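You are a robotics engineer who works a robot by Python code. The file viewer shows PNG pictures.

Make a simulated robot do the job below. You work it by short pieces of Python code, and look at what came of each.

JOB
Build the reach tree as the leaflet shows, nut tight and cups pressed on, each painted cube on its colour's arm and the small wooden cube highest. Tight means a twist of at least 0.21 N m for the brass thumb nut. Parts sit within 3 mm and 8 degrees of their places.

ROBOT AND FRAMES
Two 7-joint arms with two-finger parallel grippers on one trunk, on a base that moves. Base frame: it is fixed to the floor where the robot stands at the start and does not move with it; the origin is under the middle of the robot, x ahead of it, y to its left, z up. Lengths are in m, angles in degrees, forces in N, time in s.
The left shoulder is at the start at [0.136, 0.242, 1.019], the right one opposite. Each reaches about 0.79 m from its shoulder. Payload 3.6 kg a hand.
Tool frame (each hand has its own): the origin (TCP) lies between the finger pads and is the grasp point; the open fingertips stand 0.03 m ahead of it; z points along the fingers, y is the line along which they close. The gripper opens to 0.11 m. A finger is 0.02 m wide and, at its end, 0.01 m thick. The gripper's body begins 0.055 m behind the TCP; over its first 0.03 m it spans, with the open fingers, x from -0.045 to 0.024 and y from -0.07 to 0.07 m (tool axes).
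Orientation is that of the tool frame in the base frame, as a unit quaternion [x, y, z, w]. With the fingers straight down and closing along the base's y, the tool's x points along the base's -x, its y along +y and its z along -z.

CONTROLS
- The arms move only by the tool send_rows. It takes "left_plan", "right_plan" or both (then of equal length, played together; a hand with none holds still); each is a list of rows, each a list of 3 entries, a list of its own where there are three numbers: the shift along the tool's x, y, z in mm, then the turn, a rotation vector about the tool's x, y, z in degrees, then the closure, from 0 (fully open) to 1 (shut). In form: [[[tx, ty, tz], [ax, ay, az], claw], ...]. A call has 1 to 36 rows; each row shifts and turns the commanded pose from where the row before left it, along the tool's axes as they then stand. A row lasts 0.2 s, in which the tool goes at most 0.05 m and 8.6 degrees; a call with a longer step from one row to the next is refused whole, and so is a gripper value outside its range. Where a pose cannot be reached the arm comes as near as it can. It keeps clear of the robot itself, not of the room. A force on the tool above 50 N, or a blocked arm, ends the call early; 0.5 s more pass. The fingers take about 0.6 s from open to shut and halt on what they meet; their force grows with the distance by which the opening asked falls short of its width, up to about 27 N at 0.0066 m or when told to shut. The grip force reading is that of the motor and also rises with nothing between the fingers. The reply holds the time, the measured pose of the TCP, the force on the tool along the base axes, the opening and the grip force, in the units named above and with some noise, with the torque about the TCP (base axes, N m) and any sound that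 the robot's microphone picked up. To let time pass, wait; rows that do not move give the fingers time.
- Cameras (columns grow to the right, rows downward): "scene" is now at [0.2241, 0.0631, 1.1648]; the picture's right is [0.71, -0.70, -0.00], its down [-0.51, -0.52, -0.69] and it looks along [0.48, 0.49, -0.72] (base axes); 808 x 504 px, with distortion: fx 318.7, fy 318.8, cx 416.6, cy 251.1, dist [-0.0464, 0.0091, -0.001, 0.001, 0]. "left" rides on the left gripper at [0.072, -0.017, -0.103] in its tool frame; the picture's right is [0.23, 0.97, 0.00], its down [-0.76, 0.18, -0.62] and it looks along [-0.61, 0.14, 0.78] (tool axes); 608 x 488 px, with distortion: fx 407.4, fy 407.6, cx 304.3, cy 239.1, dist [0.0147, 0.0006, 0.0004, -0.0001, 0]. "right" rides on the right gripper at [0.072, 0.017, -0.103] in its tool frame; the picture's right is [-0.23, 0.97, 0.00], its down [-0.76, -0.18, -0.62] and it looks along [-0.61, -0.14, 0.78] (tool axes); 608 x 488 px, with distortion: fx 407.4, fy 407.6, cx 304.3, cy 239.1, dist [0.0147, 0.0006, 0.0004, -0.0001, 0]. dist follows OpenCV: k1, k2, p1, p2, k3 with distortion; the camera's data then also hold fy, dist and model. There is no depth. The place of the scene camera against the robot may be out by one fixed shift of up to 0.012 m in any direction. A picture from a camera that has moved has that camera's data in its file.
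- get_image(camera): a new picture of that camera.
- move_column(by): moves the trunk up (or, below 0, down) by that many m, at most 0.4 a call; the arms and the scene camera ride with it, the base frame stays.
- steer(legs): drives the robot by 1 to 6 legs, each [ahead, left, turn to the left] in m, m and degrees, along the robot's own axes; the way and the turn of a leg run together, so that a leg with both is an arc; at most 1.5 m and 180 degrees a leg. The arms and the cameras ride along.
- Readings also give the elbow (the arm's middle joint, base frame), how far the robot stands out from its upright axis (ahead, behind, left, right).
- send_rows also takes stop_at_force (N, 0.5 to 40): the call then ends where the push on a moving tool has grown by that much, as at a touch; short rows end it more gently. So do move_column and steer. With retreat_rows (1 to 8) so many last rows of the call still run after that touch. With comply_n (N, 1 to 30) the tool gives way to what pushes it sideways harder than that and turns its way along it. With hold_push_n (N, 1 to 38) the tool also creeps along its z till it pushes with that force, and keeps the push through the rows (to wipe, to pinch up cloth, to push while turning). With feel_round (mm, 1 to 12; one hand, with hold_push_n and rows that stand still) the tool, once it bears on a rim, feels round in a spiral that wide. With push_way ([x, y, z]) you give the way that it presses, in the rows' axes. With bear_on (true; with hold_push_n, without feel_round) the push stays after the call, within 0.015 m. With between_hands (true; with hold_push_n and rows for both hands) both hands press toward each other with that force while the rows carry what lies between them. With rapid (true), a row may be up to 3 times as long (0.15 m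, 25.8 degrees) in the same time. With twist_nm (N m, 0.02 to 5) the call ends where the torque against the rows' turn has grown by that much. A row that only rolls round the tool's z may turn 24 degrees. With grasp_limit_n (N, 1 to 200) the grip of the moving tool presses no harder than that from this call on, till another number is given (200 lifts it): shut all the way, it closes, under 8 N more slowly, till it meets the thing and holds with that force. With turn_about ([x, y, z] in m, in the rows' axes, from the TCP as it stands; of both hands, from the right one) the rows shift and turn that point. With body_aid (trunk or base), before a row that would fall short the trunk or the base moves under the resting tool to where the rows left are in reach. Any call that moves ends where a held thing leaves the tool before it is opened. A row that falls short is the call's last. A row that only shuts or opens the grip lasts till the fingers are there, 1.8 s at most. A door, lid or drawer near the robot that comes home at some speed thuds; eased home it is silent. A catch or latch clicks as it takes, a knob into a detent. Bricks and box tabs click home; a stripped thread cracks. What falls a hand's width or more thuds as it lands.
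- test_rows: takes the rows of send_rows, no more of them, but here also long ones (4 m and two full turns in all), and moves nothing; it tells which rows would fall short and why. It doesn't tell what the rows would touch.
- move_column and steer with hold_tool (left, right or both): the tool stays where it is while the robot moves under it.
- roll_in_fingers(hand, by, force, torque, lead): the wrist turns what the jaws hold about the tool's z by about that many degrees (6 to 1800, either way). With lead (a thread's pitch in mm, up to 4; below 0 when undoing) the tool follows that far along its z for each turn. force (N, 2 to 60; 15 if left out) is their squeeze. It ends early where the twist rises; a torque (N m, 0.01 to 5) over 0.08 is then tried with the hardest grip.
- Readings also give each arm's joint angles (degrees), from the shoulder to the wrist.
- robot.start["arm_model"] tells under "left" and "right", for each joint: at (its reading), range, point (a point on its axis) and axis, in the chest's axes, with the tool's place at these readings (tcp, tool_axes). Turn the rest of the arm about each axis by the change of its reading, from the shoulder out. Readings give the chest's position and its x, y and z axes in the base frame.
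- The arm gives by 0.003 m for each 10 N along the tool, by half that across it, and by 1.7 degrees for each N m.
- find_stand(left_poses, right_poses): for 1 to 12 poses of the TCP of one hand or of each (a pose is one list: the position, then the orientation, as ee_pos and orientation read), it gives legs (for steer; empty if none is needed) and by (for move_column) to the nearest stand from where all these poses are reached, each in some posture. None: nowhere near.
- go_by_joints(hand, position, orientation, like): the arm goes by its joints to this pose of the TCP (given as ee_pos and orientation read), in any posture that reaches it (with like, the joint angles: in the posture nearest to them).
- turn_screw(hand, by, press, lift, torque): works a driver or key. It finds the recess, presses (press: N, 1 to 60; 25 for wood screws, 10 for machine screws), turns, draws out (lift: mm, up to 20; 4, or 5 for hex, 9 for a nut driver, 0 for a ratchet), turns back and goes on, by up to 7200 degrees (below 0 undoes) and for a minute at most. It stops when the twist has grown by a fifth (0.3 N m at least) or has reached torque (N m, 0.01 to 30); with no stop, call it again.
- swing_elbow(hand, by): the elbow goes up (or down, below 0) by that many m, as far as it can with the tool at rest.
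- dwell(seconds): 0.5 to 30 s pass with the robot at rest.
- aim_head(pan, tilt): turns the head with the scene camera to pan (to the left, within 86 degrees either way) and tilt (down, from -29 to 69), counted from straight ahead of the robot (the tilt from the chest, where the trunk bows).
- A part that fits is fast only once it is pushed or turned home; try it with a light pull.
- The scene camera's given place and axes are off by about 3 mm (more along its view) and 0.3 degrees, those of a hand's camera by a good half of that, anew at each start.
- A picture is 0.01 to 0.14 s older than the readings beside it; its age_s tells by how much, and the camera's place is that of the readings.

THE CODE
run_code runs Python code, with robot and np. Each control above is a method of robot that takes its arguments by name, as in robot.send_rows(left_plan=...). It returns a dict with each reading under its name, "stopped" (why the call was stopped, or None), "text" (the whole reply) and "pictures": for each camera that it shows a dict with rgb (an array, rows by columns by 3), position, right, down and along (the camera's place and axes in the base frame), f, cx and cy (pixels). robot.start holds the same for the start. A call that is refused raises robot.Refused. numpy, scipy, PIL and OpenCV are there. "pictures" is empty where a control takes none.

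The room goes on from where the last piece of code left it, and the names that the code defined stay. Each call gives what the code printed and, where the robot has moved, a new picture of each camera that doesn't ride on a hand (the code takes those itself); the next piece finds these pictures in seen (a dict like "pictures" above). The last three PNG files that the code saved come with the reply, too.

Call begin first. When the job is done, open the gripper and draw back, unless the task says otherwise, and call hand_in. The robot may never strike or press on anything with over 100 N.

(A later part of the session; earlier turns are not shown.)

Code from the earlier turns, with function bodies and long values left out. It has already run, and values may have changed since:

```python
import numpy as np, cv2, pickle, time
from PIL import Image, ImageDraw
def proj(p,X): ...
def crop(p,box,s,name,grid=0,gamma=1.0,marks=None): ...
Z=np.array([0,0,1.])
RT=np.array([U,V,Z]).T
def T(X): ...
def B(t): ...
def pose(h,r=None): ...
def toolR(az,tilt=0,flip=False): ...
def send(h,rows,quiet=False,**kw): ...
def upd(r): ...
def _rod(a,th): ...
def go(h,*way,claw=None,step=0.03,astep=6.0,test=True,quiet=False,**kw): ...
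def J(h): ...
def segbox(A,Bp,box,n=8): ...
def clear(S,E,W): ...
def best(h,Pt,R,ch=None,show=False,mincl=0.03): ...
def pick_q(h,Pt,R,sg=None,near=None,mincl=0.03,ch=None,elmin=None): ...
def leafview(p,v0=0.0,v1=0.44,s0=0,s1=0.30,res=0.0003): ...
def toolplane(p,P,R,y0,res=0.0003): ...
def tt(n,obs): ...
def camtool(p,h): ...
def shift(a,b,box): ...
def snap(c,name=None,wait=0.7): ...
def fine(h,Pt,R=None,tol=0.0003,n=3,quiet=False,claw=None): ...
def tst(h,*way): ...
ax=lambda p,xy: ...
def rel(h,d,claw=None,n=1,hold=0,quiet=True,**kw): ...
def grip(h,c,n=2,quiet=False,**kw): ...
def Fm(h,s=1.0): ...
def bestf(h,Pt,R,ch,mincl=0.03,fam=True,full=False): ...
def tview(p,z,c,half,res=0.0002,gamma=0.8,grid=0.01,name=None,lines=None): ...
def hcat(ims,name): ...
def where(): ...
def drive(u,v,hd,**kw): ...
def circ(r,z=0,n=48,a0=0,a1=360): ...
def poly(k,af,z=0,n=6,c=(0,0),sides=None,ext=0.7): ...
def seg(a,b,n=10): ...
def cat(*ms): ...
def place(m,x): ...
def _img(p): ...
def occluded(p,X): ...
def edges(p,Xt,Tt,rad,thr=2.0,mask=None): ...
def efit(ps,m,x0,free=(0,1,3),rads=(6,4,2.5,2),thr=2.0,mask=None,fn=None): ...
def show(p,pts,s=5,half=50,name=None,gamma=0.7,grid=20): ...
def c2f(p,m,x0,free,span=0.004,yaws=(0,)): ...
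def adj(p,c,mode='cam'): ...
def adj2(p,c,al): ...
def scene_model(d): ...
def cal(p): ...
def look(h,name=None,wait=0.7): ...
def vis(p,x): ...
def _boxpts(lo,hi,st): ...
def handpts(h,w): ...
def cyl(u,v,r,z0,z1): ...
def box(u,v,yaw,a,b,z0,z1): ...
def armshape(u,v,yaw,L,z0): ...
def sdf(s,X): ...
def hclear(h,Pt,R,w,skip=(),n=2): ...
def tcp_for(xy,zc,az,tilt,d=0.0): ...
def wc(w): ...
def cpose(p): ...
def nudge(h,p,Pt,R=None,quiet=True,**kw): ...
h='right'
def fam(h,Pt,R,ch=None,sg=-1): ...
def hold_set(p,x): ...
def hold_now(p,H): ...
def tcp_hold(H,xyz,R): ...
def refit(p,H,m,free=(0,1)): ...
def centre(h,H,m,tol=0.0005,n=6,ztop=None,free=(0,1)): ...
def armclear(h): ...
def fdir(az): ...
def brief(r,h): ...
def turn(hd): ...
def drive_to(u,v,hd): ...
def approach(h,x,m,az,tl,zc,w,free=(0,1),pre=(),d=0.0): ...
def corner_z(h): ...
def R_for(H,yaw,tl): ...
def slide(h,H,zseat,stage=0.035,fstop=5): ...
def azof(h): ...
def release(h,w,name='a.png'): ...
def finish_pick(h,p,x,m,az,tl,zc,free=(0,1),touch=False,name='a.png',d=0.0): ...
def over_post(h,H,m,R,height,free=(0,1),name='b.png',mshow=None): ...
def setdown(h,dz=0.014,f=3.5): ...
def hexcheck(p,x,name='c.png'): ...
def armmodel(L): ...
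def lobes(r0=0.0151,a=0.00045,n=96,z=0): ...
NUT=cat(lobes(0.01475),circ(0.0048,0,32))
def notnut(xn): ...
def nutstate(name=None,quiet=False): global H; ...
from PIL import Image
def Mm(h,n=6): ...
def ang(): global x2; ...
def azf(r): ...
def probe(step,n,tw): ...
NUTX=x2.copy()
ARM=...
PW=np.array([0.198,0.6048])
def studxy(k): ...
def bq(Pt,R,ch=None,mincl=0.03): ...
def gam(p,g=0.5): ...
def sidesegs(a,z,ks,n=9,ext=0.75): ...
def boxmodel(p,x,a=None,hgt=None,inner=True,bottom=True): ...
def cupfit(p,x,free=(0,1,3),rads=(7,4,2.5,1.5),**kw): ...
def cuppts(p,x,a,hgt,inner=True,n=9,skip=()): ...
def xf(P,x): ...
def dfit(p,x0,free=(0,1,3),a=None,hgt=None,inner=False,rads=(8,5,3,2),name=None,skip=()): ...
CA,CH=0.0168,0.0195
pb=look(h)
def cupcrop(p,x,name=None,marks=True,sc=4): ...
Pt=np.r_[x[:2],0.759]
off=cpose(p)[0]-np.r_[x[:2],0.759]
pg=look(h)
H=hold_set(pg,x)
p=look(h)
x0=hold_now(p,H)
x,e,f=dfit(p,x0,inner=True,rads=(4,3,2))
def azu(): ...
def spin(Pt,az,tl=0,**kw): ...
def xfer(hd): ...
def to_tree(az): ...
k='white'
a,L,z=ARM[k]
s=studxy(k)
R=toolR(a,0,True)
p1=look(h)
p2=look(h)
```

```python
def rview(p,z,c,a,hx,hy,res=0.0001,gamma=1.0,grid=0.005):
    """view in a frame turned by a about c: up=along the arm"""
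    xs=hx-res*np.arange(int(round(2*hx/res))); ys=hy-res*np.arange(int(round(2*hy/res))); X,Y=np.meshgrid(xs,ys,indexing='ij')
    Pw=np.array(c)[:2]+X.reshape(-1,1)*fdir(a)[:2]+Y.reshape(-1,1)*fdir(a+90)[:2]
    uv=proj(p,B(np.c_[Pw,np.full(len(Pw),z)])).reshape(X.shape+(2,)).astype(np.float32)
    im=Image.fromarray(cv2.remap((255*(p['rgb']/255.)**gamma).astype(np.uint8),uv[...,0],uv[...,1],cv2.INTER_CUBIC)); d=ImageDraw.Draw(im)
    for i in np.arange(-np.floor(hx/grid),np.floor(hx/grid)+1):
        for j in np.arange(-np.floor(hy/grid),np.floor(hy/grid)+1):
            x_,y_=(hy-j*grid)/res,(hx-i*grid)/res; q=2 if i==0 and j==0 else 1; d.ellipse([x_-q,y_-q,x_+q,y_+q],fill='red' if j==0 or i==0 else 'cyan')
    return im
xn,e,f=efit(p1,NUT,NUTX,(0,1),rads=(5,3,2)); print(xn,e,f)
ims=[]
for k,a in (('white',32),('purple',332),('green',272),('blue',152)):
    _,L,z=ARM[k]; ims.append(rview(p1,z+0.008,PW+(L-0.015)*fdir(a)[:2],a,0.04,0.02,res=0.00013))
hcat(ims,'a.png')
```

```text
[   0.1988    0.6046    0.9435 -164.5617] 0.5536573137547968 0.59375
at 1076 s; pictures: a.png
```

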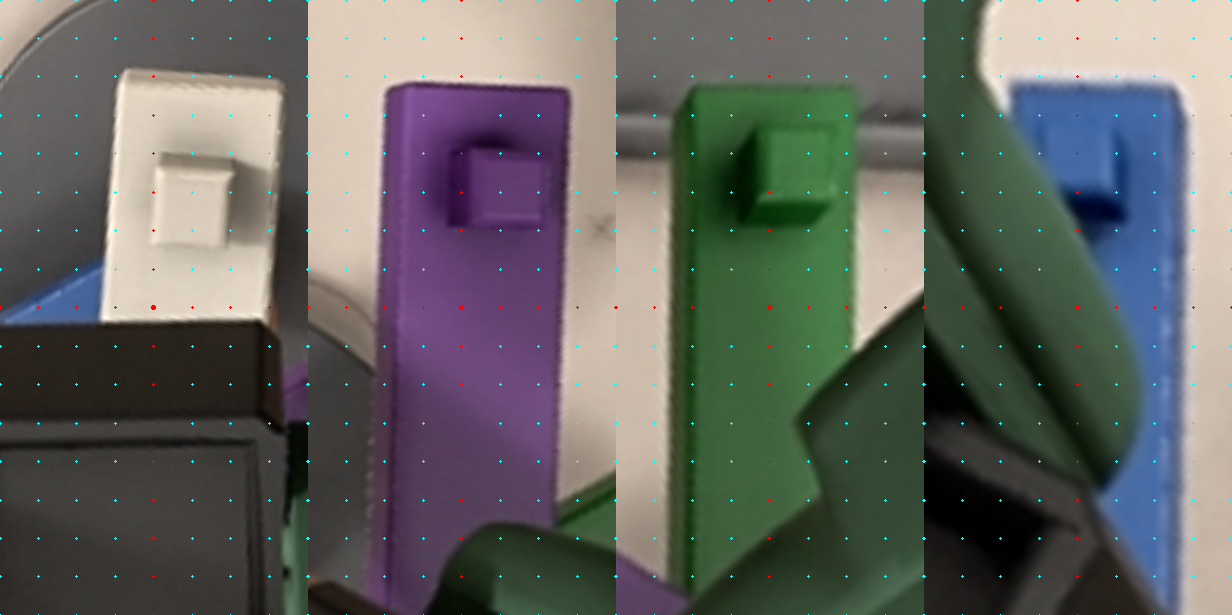

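```python
BT,SH,BE=0.008,0.006,0.0135
def barsegs(p,x,H=None,back=0.035,stud=True):
    """origin: stud centre on the bar's top; x outward"""
    c=_rod(Z,-np.radians(x[3]))@(T(p['position'])-np.array(x[:3])); S=[]
    for s in (1,-1):
        S.append((np.array([-back,s*0.011,-BT if s*c[1]>0.011 else 0]),np.array([BE-0.002,s*0.011,-BT if s*c[1]>0.011 else 0]),int((back+BE)/0.0015)))
    zz=-BT if c[0]>BE else 0
    S.append((np.array([BE,-0.009,zz]),np.array([BE,0.009,zz]),14))
    out=[]
    for a,b,n in S:
        P=np.linspace(a,b,n); ok=np.ones(n,bool)
        if H is not None:
            Pt,R=cpose(p); Rt=RT.T@R; cam=Rt.T@(T(p['position'])-Pt); Q=(xf(P,x)-Pt)@Rt
            zc=H['o'][2]+H.get('hgt',CH); t=(zc-cam[2])/(Q[:,2]-cam[2]); xi=cam[0]+t*(Q[:,0]-cam[0])
            ok=xi>H['o'][0]+H.get('a',CA)+0.0012
        if ok.sum()>=2: out.append(seg(P[ok][0],P[ok][-1],int(ok.sum())))
    return cat(*out)
def barfit(p,x,H=None,free=(0,1,3),rads=(6,4,2.5,1.5),name=None,back=0.035):
    x=np.array(x,float)
    for rd in (rads[:2],rads[1:]):
        m=barsegs(p,x,H,back); x,e,f=efit(p,m,x,free,rads=rd)
    if name:
        c=proj(p,B(x[None,:3]))[0]; st=np.array([[i*0.005,j*0.005,zz] for i in(1,-1) for j in(1,-1) for zz in(0,SH)])
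        crop(p,(int(c[0]-60),int(c[1]-55),int(c[0]+60),int(c[1]+55)),7,name,marks=proj(p,B(np.vstack([place(m,x)[0],xf(st,x)]))))
    return x,round(e,2),round(f,2)
x0=[0.2555,0.6345,0.915,28]
print(barfit(p1,x0,H,name='a.png')); print(barfit(p2,x0,H,name='b.png',back=0.015))
```

```text
(array([ 0.256 ,  0.635 ,  0.915 , 27.8115]), 0.24, 0.92)
(array([ 0.2562,  0.635 ,  0.915 , 28.1808]), 0.25, 0.79)
at 1076 s; pictures: a.png, b.png
```

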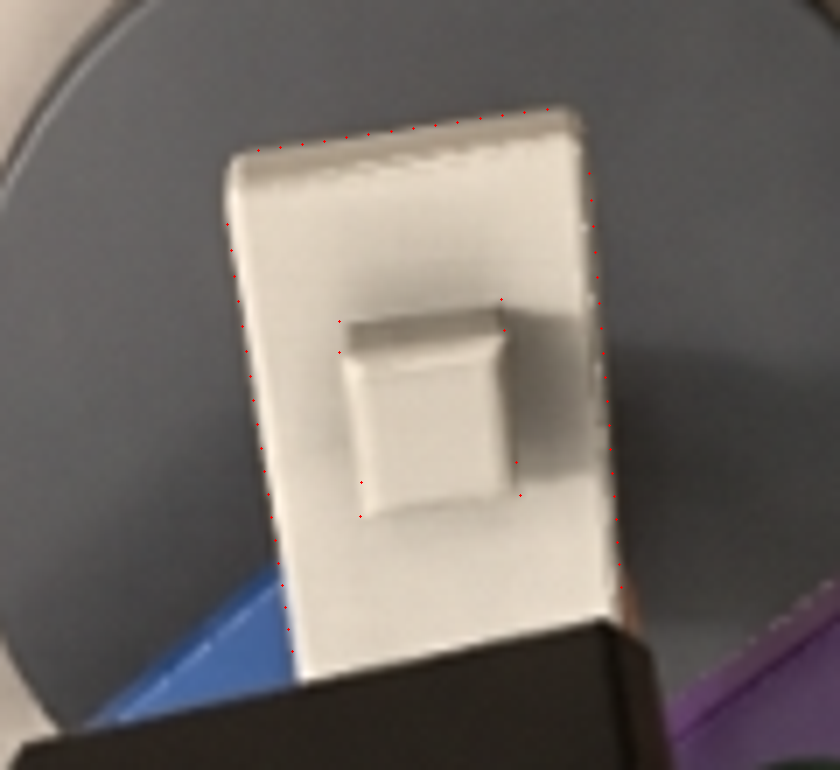

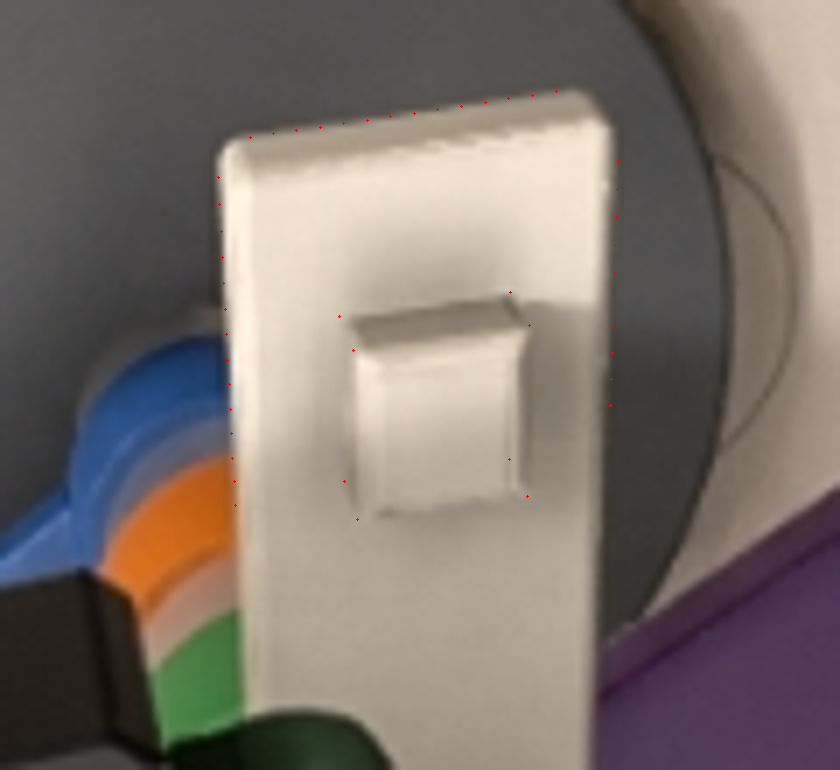

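```python
def cupR(H,yaw):
    """hand orientation with the camera outward and the held square level and square to the arm"""
    best_=None
    for k in range(4):
        R=R_for(H,yaw+90*k,0); Rt=RT.T@R; az=np.degrees(np.arctan2(Rt[0,1],-Rt[1,1])); d=abs((az-yaw+180)%360-180)
        if best_ is None or d<best_[0]: best_=(d,R)
    return best_[1]
def over(xs,gap,H,p=None,fit=True,name=None,hgt=None,tol=0.0005,n=3):
    hgt=CH if hgt is None else hgt
    for i in range(n):
        R=cupR(H,xs[3]); Pt=tcp_hold(H,[xs[0],xs[1],xs[2]+gap+hgt],R)
        if p is None: go(h,(Pt,R))
        else: nudge(h,p,Pt,R,step=0.005)
        p=look(h); xc=hold_now(p,H)
        if fit: xs,e,f=barfit(p,xs,H,(0,1),name=name,back=0.01)
        else: e=f=0
        d=xs[:2]-xc[:2]; dz=xc[2]-hgt-xs[2]
        print(f' gap {dz*1e3:.1f} stud',np.round(xs,4),e,f,'err',np.round(d*1e3,2),'yaw',round((xs[3]-xc[3]+45)%90-45,1))
        if np.linalg.norm(d)<tol and abs(dz-gap)<0.002: break
    return p,xs
xs=np.array([0.256,0.635,0.915,28.0])
p,xs=over(xs,0.022,H,name='a.png')
Image.fromarray(p['rgb']).save('b.png'); print(J(h),armclear(h))
```

```text
right t=1077.2 T=[0.2559 0.6366 0.9707] azf=28.4 tilt=-0.4 roll=0.1 F=[-0.5  0.2  1. ] M=[-0.   -0.03 -0.01] w=0.0331 g=27.2 el=[0.13 0.38 1.1 ]
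 gap 22.0 stud [ 0.2565  0.6355  0.915  28.    ] 0.1 1.0 err [ 0.77 -2.17] yaw -0.3
 gap 22.7 stud [ 0.2559  0.6349  0.915  28.    ] 0.1 1.0 err [-0.83 -0.45] yaw 0.2
 gap 22.4 stud [ 0.2557  0.6345  0.915  28.    ] 0.08 1.0 err [-0.33 -0.55] yaw 0.2
[ 100.3   11.5  -62.9   39.2  114.8 -131.3  -90.3] 0.166
at 1080 s; pictures: scene, a.png, b.png
```

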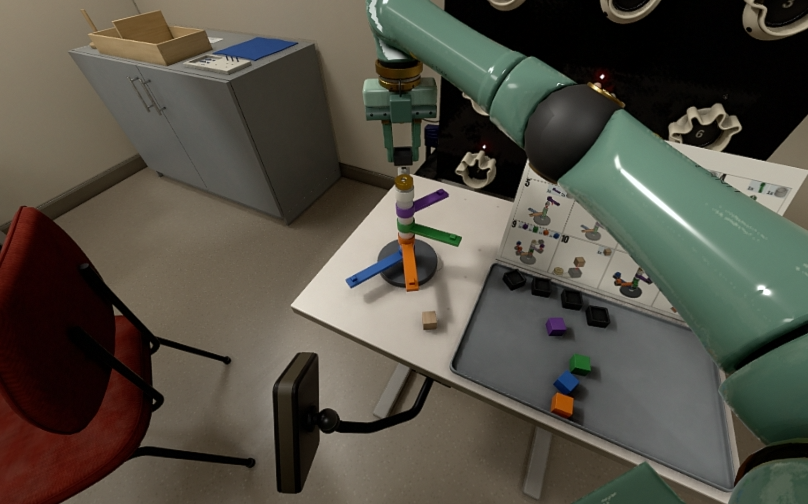

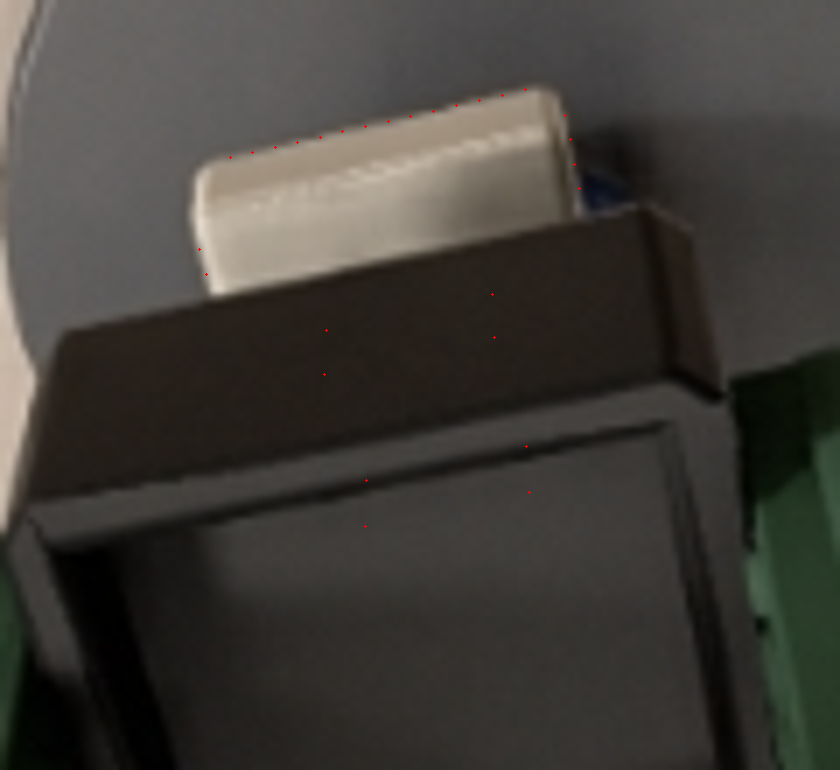

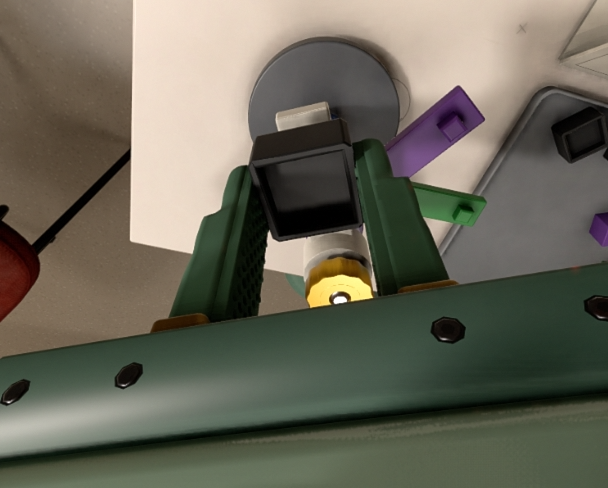

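```python
def barsegs(p,x,H=None,back=0.035):
    c=_rod(Z,-np.radians(x[3]))@(T(p['position'])-np.array(x[:3])); S=[]
    for s in (1,-1):
        zz=-BT if s*c[1]>0.011 else 0
        S.append((np.array([-back,s*0.0108,zz]),np.array([BE-0.0015,s*0.0108,zz]),int((back+BE)/0.001)))
        if c[0]>BE+0.02: S.append((np.array([BE-0.0008,s*0.0108,-0.001]),np.array([BE-0.0008,s*0.0108,-BT+0.002]),6))
    zz=-BT if c[0]>BE else 0
    S.append((np.array([BE,-0.009,zz]),np.array([BE,0.009,zz]),14))
    out=[]
    for a,b,n in S:
        P=np.linspace(a,b,n); ok=np.ones(n,bool)
        if H is not None:
            Pt,R=cpose(p); Rt=RT.T@R; cam=Rt.T@(T(p['position'])-Pt); Q=(xf(P,x)-Pt)@Rt
            zc=H['o'][2]+H.get('hgt',CH); t=(zc-cam[2])/(Q[:,2]-cam[2]); xi=cam[0]+t*(Q[:,0]-cam[0])
            ok=xi>H['o'][0]+H.get('a',CA)+0.0008
        if ok.sum()>=2: out.append(seg(P[ok][0],P[ok][-1],int(ok.sum())))
    return cat(*out)
p,xs=over(xs,0.010,H,p=p,name='a.png',tol=0.0004)
```

```text
gap 9.4 stud [ 0.2562  0.6348  0.915  28.    ] 0.28 0.9 err [0.51 1.03] yaw -0.3
 gap 10.3 stud [ 0.256   0.6353  0.915  28.    ] 0.12 0.92 err [-0.12 -0.02] yaw 0.2
at 1083 s; pictures: scene, a.png
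```

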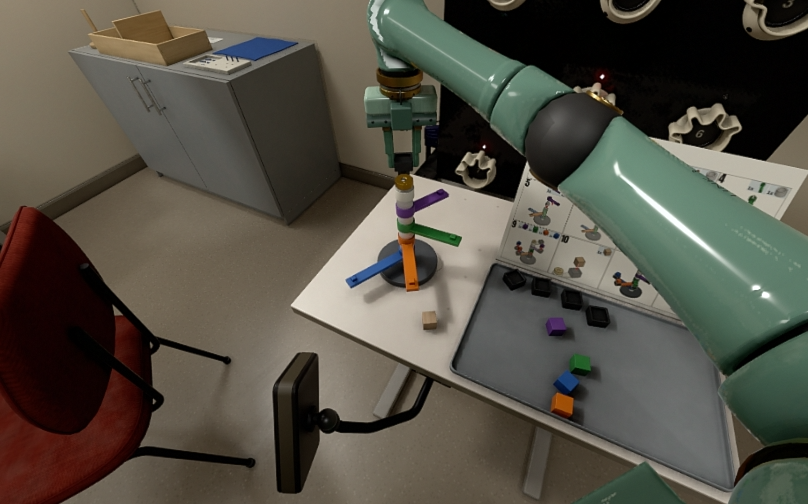

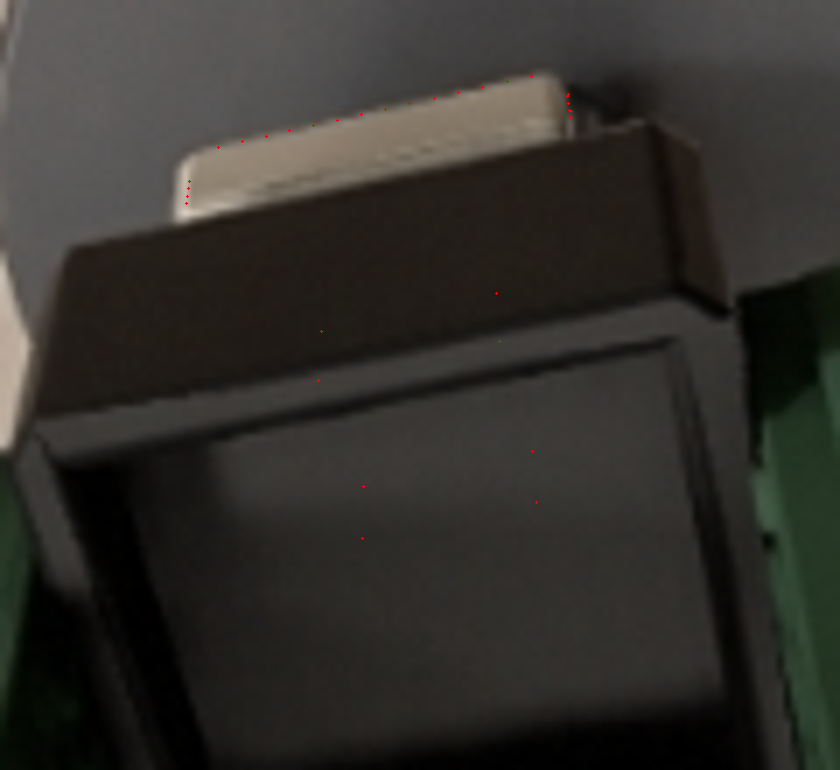

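```python
def cupstate(xs,name=None):
    global H
    F=Fm(h,0.6); p=look(h,wait=0); x0=hold_now(p,H); x,e,f=dfit(p,x0,inner=True,rads=(3,2))
    try: x2_,e2,f2=barfit(p,xs,H,(0,1),rads=(4,3,2,1.5),name=name,back=0.01)
    except Exception as ex: x2_,e2,f2=xs,-1,-1
    print(f' gap {(x0[2]-CH-xs[2])*1e3:.1f} (tcp {(T(pose(h)[0])[2]-H["o"][2]-CH-xs[2])*1e3:.1f}) F',np.round(F,1),'slip',np.round((x-x0)*[1e3,1e3,1e3,1],2),e,f,'err',np.round((x2_-x0)[:2]*1e3,2),e2,f2)
    return p
r=rel(h,[0,0,-0.012],n=12,stop_at_force=3.5,quiet=False)
p=cupstate(xs,'a.png')
```

```text
right t=1086.2 T=[0.2539 0.6347 0.9484] azf=27.9 tilt=-0.1 roll=0.1 F=[-1.1 -0.5  0.7] M=[0.   0.14 0.03] w=0.0331 g=26.8 el=[0.13 0.38 1.09] | heard: snap | stopped in row 12 (right hand): the force on the tool changed by as much as was asked
 gap -0.8 (tcp -1.2) F [-1.1 -1.6  1.7] slip [-0.06  0.23  0.   -0.09] 0.62 0.72 err [ 0.5  -0.45] -1 -1
at 1087 s; pictures: scene
```

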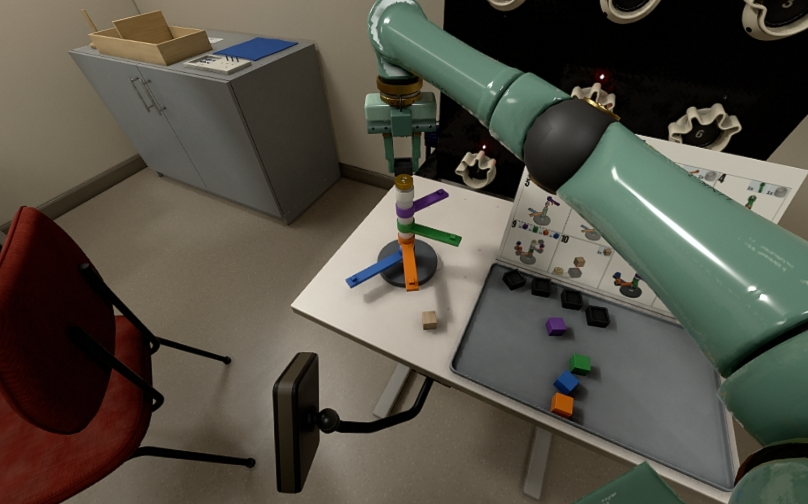

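```python
r=send(h,[[[0,0,0],[0,0,0],1.0]]*8,hold_push_n=10)
p=cupstate(xs)
for i in range(5):
    r=send(h,[[[0,0,-1.0],[0,0,0],1.0]]+[[[0,0,0],[0,0,0],1.0]]*3)
    if r[h+'_mean force'][2]<-2: break
p=cupstate(xs); cupcrop(p,hold_now(p,H),'a.png')
```

```text
right t=1088.6 T=[0.2539 0.6347 0.9482] azf=28.0 tilt=-0.1 roll=0.1 F=[ 0.9 -0.3  8.7] M=[-0.04  0.26  0.06] w=0.0331 g=27.3 el=[0.13 0.38 1.09]
 gap -0.9 (tcp -1.4) F [ 1.  -0.5  9.2] slip [-0.06  0.27  0.    0.21] 0.66 0.74 err [ 0.52 -0.43] -1 -1
right t=1090.1 T=[0.254  0.6345 0.9482] azf=27.9 tilt=-0.1 roll=0.1 F=[0.5 0.9 7.2] M=[-0.06  0.15 -0.01] w=0.0331 g=27.4 el=[0.13 0.38 1.09]
right t=1091.0 T=[0.254  0.6344 0.9483] azf=27.7 tilt=-0.1 roll=0.2 F=[-0.5  0.7  4.9] M=[-0.04  0.16 -0.06] w=0.0331 g=27.4 el=[0.13 0.38 1.09]
right t=1091.9 T=[0.254  0.6345 0.9483] azf=27.8 tilt=0.0 roll=0.0 F=[-0.6 -0.9  2.8] M=[0.   0.14 0.04] w=0.0331 g=26.8 el=[0.13 0.37 1.08]
right t=1092.8 T=[0.2539 0.6347 0.9484] azf=27.9 tilt=-0.1 roll=0.1 F=[-1.  -1.7  1.3] M=[-0.02  0.08  0.07] w=0.0331 g=26.5 el=[0.13 0.38 1.09]
right t=1093.7 T=[0.2538 0.6347 0.9484] azf=27.9 tilt=-0.1 roll=0.1 F=[-1.3 -2.  -0.9] M=[-0.02  0.08  0.06] w=0.0331 g=27.1 el=[0.13 0.38 1.09]
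 gap -0.7 (tcp -1.2) F [-1.5 -1.7 -1. ] slip [-0.02  0.22  0.    0.18] 0.61 0.69 err [ 0.52 -0.53] -1 -1
at 1094 s; pictures: scene, a.png
```

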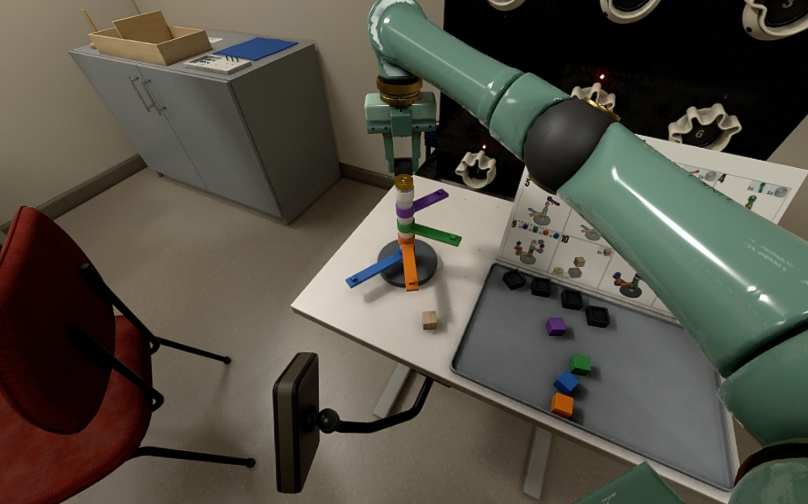

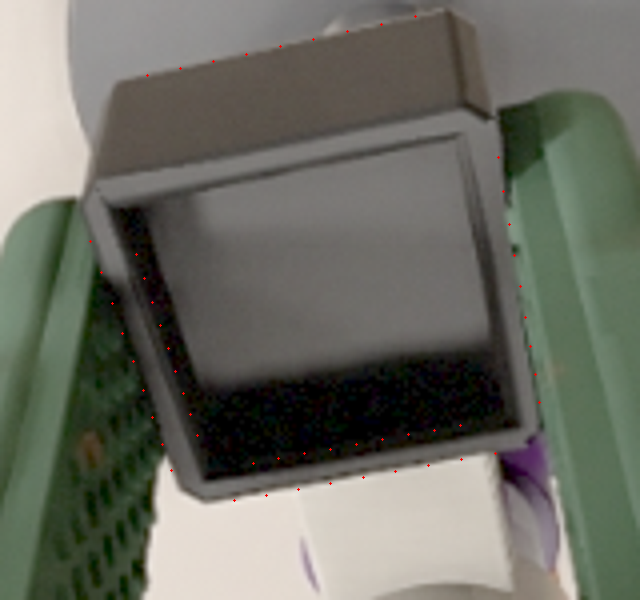

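```python
r=send(h,[[[0,0,-0.8],[0,0,0],1.0]]+[[[0,0,0],[0,0,0],1.0]]*3)
p=cupstate(xs)
r=send(h,[[[0,0,0],[0,0,0],1.0]]*6,hold_push_n=4)
p=cupstate(xs)
```

```text
right t=1095.2 T=[0.254  0.6345 0.9484] azf=27.8 tilt=0.0 roll=0.0 F=[-1.9 -0.2 -1.6] M=[ 0.02  0.07 -0.02] w=0.0331 g=26.7 el=[0.13 0.38 1.09]
 gap -0.4 (tcp -1.2) F [-2.1 -0.1 -1.3] slip [-0.05  0.23  0.   -0.07] 0.64 0.69 err [0.41 0.25] -1 -1
right t=1097.2 T=[0.254  0.6345 0.9483] azf=27.8 tilt=0.0 roll=0.0 F=[-1.2 -0.3  3.5] M=[0.01 0.13 0.  ] w=0.0331 g=26.8 el=[0.13 0.37 1.09]
 gap -0.5 (tcp -1.3) F [-1.2 -1.2  2.9] slip [-0.03  0.21  0.    0.1 ] 0.58 0.72 err [0.49 0.08] -1 -1
at 1098 s; pictures: scene
```

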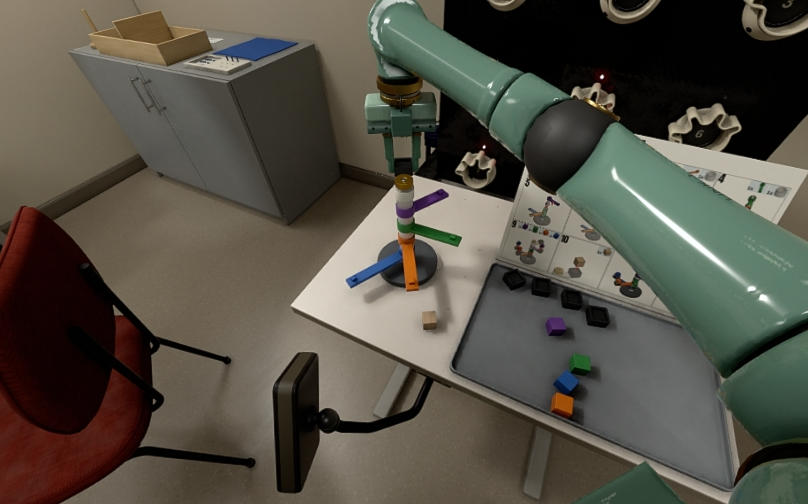

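```python
r=send(h,[[[0,0,-1.0],[0,0,0],1.0]]+[[[0,0,0],[0,0,0],1.0]]*3)
def tang(r): return round(float((np.array(r[h+'_mean force'])@RT)@np.r_[fdir(118)[:2],0]),1)
print(tang(r))
for i in range(5):
    r=send(h,[[[0,0,0],[0,0,-0.7],1.0]]+[[[0,0,0],[0,0,0],1.0]]*4,turn_about=[-0.065,0,0.03])
    print('  tangential',tang(r))
    if tang(r)<-3.5: break
p=look(h,wait=0.3); Image.fromarray(p['rgb']).save('a.png')
```

```text
right t=1098.7 T=[0.254  0.6345 0.9484] azf=27.8 tilt=0.0 roll=0.0 F=[-1.4  0.7  1.2] M=[ 0.05  0.1  -0.03] w=0.0331 g=26.7 el=[0.13 0.38 1.09]
1.2
right t=1099.8 T=[0.254  0.6345 0.9482] azf=28.8 tilt=-0.1 roll=0.2 F=[ 0.4 -0.2  1.5] M=[-0.01  0.02  0.04] w=0.0331 g=26.9 el=[0.13 0.38 1.09] | heard: pop
  tangential -0.3
right t=1100.9 T=[0.2544 0.6357 0.9487] azf=29.4 tilt=-0.1 roll=0.1 F=[ 0.5 -1.9  2.2] M=[-0.03 -0.04  0.05] w=0.0331 g=27.1 el=[0.13 0.38 1.09]
  tangential -1.9
right t=1102.0 T=[0.2539 0.6356 0.9485] azf=30.0 tilt=0.2 roll=0.4 F=[-0.4 -2.7  1.9] M=[-0.06  0.05  0.01] w=0.0331 g=26.8 el=[0.13 0.38 1.09]
  tangential -2.2
right t=1103.1 T=[0.2538 0.6359 0.9485] azf=30.7 tilt=-0.0 roll=0.3 F=[-1.  -1.5  1.3] M=[-0.01  0.04  0.  ] w=0.0331 g=27.0 el=[0.13 0.38 1.09]
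  tangential -0.8
right t=1104.2 T=[0.253  0.637  0.9484] azf=31.6 tilt=-0.0 roll=0.5 F=[ 1.1 -1.3  1.8] M=[ 0.   -0.02 -0.01] w=0.0331 g=26.6 el=[0.13 0.38 1.09]
  tangential -1.7
Traceback (most recent call last):
  File "code153", line 8, in <module>
    p=look(h,wait=0.3); Image.fromarray(p['rgb']).save('a.png')
  File "code52", line 4, in look
    def look(h,name=None,wait=0.7): return cal(snap(h,name,wait))
                                               ~~~~^^^^^^^^^^^^^
  File "code27", line 3, in snap
    if wait: upd(robot.dwell(seconds=wait))
                 ~~~~~~~~~~~^^^^^^^^^^^^^^
Refused: 0.3 is not a number from 0.5 to 30
at 1104 s; pictures: scene
```

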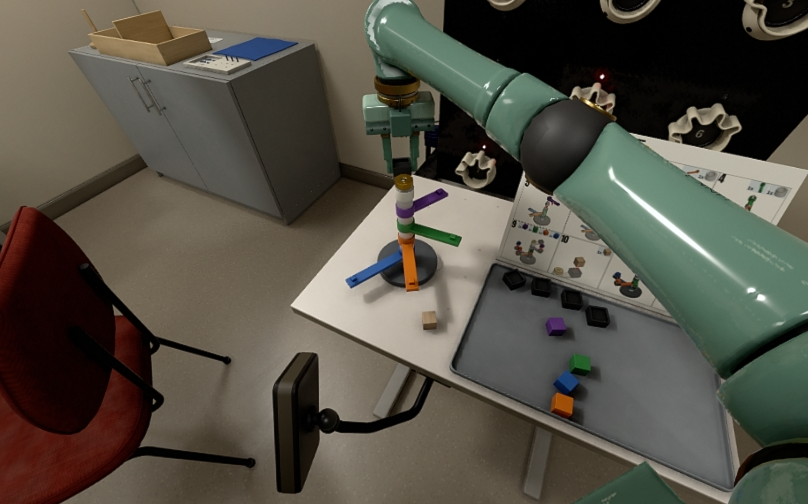

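```python
p=look(h); Image.fromarray(p['rgb']).save('a.png')
r=send(h,[[[0,0,0],[0,0,0],1.0]]*8,hold_push_n=10)
p=cupstate(xs)
```

```text
right t=1106.8 T=[0.2524 0.6376 0.9491] azf=31.6 tilt=0.0 roll=0.2 F=[ 1.  -0.5  8.6] M=[ 0.01  0.04 -0.02] w=0.0331 g=26.4 el=[0.13 0.38 1.09]
 gap -0.3 (tcp -0.6) F [ 0.8  0.5 11.4] slip [-0.01  0.19  0.    0.03] 0.55 0.72 err [ 2.38 -2.99] -1 -1
at 1107 s; pictures: scene, a.png
```

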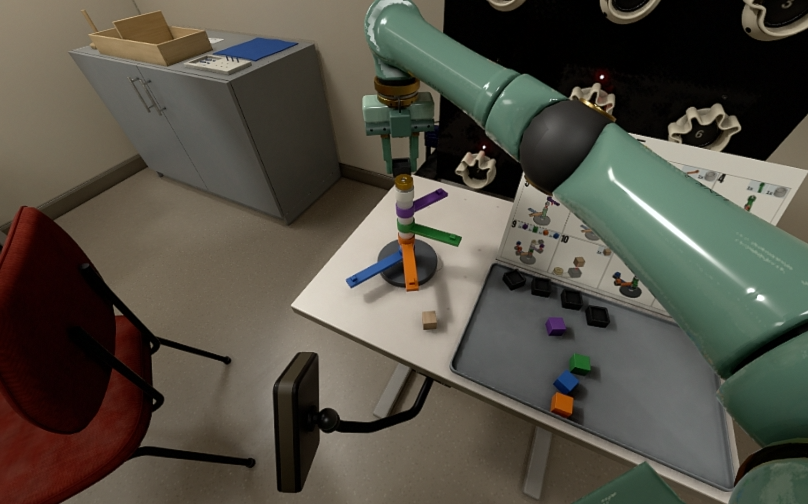

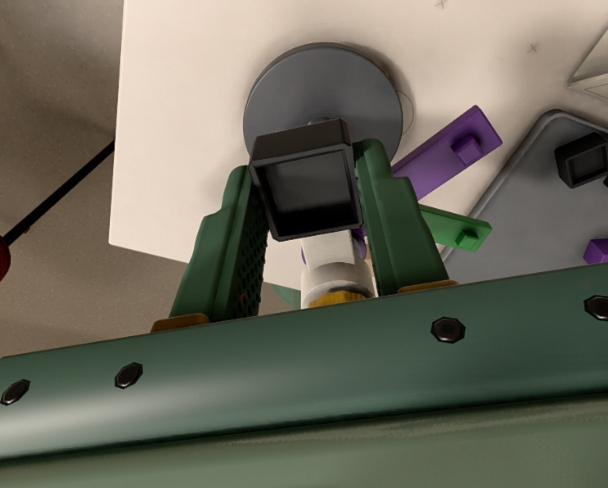

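```python
r=rel(h,[0,0,0.012],n=10,stop_at_force=25,quiet=False)
r=rel(h,[0,0,0.03],n=3,quiet=False)
p=look(h); x0=hold_now(p,H); x,e,f=dfit(p,x0,inner=True,rads=(3,2)); print(np.round((x-x0)*[1e3,1e3,1e3,1],2),e,f)
xs,e,f=barfit(p,[0.2535,0.638,0.915,30.5],H,name='a.png'); print(xs,e,f, np.degrees(np.arctan2(*(xs[:2]-PW)[::-1])))
xn,e,f=efit(p,NUT,NUTX,(0,1,3),rads=(5,3,2)); print(xn,e,f)
Image.fromarray(p['rgb']).save('b.png')
```

```text
right t=1109.9 T=[0.2527 0.6372 0.9553] azf=31.6 tilt=0.0 roll=0.2 F=[ 0.6 -0.5  0.8] M=[-0.    0.01 -0.03] w=0.0331 g=26.7 el=[0.13 0.38 1.09]
right t=1110.8 T=[0.2544 0.6373 0.9862] azf=31.6 tilt=-0.1 roll=0.1 F=[ 0.   0.1 -0.1] M=[-0.04  0.03 -0.02] w=0.0331 g=26.9 el=[0.13 0.39 1.11]
[0.04 0.23 0.   0.21] 0.53 0.72
[ 0.2541  0.6392  0.915  31.9712] 0.35 0.89 31.469228042639536
[   0.1989    0.6052    0.9435 -163.4369] 0.312601723741102 0.3359375
at 1112 s; pictures: scene, a.png, b.png
```

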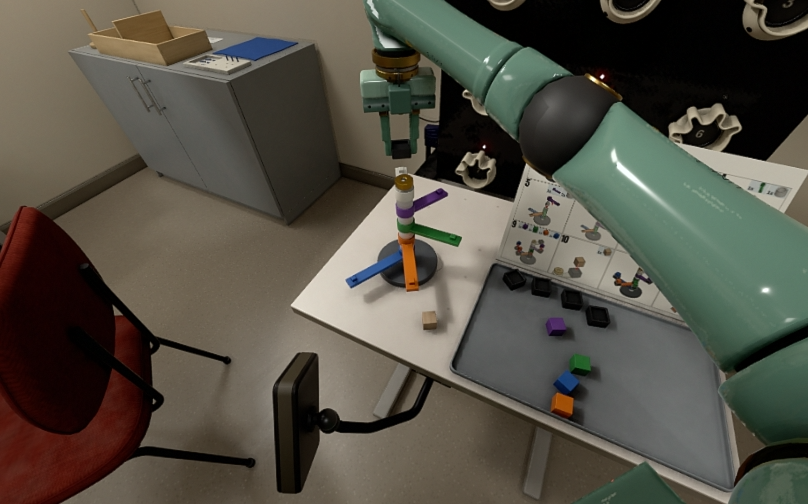

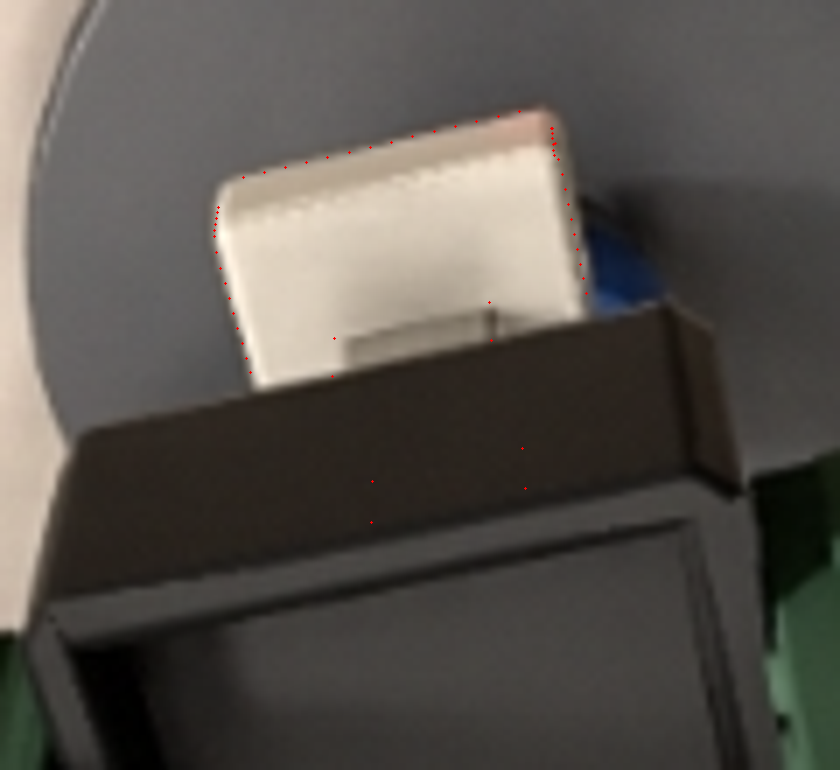

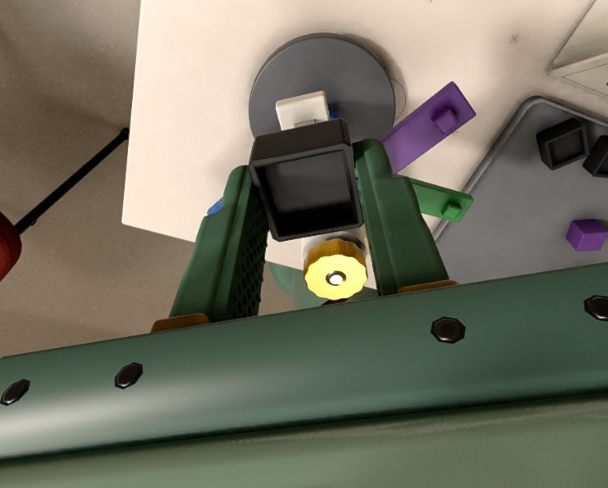

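```python
xs[3]=31.7
p,xs=over(xs,0.014,H,p=p,name='a.png',tol=0.0004,n=4)
r=rel(h,[0,0,-0.017],n=17,stop_at_force=4,quiet=False)
p=cupstate(xs)
```

```text
gap 14.6 stud [ 0.2544  0.6387  0.915  31.7   ] 0.36 0.73 err [1.41 0.12] yaw 0.2
 gap 13.2 stud [ 0.2536  0.6378  0.915  31.7   ] 0.19 0.97 err [-0.61 -0.3 ] yaw 0.2
 gap 14.2 stud [ 0.2539  0.6379  0.915  31.7   ] 0.15 0.87 err [-0.23  0.48] yaw -0.4
 gap 13.1 stud [ 0.2535  0.6379  0.915  31.7   ] 0.23 0.87 err [ 0.24 -0.12] yaw 0.1
right t=1120.5 T=[0.2518 0.6391 0.9528] azf=31.7 tilt=-0.1 roll=0.4 F=[ 0.3  0.5 -1.5] M=[-0.01  0.   -0.02] w=0.0331 g=27.2 el=[0.13 0.38 1.09] | stopped in row 12 (right hand): the force on the tool changed by as much as was asked
 gap 3.8 (tcp 3.2) F [ 0.1 -1.  -0.4] slip [-0.02  0.24  0.    0.07] 0.56 0.72 err [ 0.51 -0.76] 0.09 1.0
at 1121 s; pictures: scene, a.png
```

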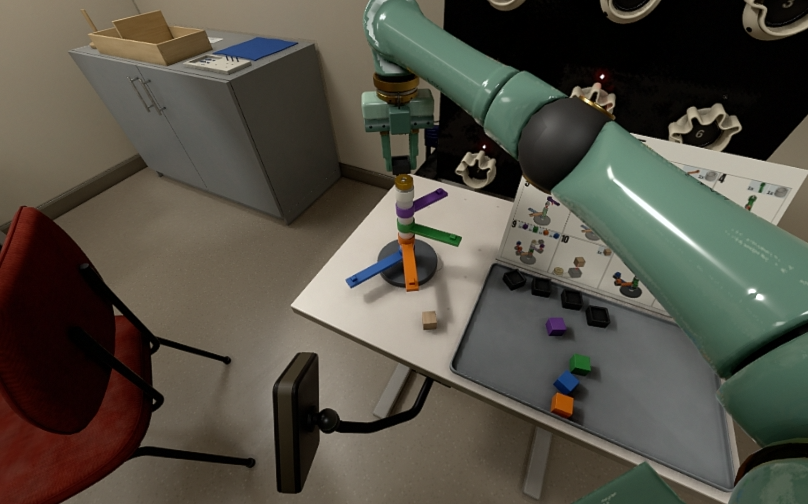

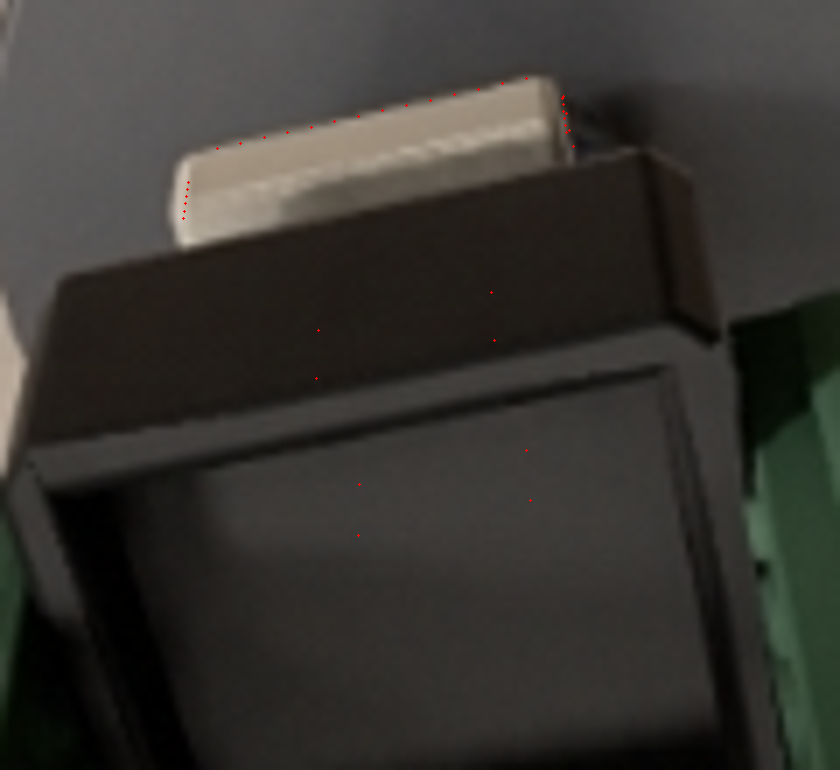

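```python
r=rel(h,[0.0005,-0.0007,0.0],hold=1,quiet=False)
r=rel(h,[0,0,-0.007],n=7,stop_at_force=8,quiet=False)
p=cupstate(xs)
```

```text
right t=1121.5 T=[0.2531 0.6375 0.9521] azf=31.7 tilt=-0.0 roll=0.3 F=[-0.9  0.7 -0.2] M=[0.01 0.   0.05] w=0.0331 g=26.7 el=[0.13 0.38 1.09]
right t=1123.2 T=[0.2518 0.6379 0.9498] azf=31.7 tilt=-0.1 roll=0.1 F=[ 0.5 -1.   4.1] M=[-0.02  0.12 -0.05] w=0.0331 g=26.8 el=[0.13 0.38 1.09] | heard: snap
 gap 0.3 (tcp 0.2) F [ 0.3 -1.1  3.8] slip [-0.03  0.17  0.   -0.1 ] 0.6 0.7 err [ 0.29 -0.94] -1 -1
at 1124 s; pictures: scene
```

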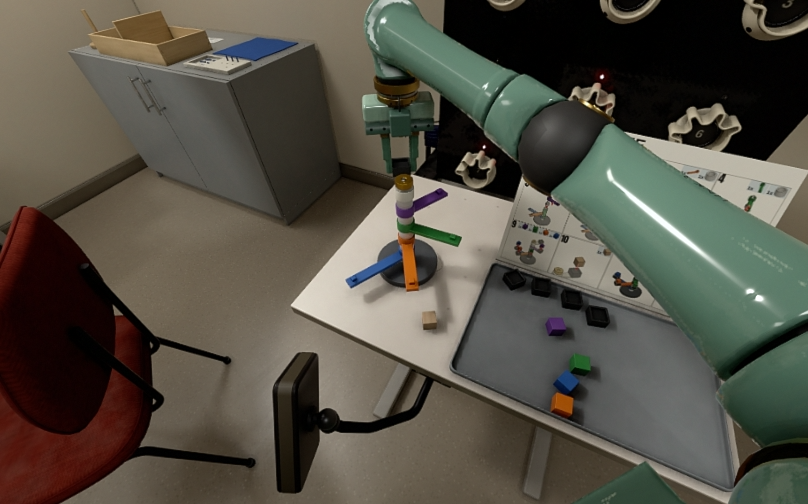

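```python
r=send(h,[[[0,0,0],[0,0,0],1.0]]*8,hold_push_n=9)
p=cupstate(xs)
if 'pop' not in r['text']:
    grip(h,wc(0.05),n=4)
    p=look(h); xc,e,f=dfit(p,[*xs[:2],0.915+CH,31.7],inner=True,name='a.png'); print(xc,e,f)
    rel(h,[0,0,0.06],n=4,quiet=False)
    p=look(h); Image.fromarray(p['rgb']).save('b.png')
```

```text
right t=1125.6 T=[0.2516 0.6379 0.9497] azf=32.0 tilt=-0.1 roll=0.1 F=[3.4 0.9 8.4] M=[-0.04  0.2   0.06] w=0.0331 g=27.1 el=[0.13 0.38 1.09]
 gap 0.1 (tcp 0.1) F [3.8 1.3 9.4] slip [-0.02  0.16  0.    0.16] 0.5 0.7 err [ 0.44 -0.92] -1 -1
right t=1128.2 T=[0.2531 0.639  0.9489] azf=32.0 tilt=-0.1 roll=0.1 F=[ 0.3 -0.1  0.3] M=[-0.02  0.01 -0.02] w=0.0502 g=0.0 el=[0.13 0.38 1.09]
[ 0.2536  0.6387  0.9345 31.7791] 0.49 0.72
right t=1130.2 T=[0.2537 0.6395 1.0035] azf=32.0 tilt=-0.2 roll=0.0 F=[-1.2 -0.2  0.8] M=[0.05 0.02 0.  ] w=0.0502 g=0.2 el=[0.12 0.39 1.12]
at 1131 s; pictures: scene, a.png, b.png
```

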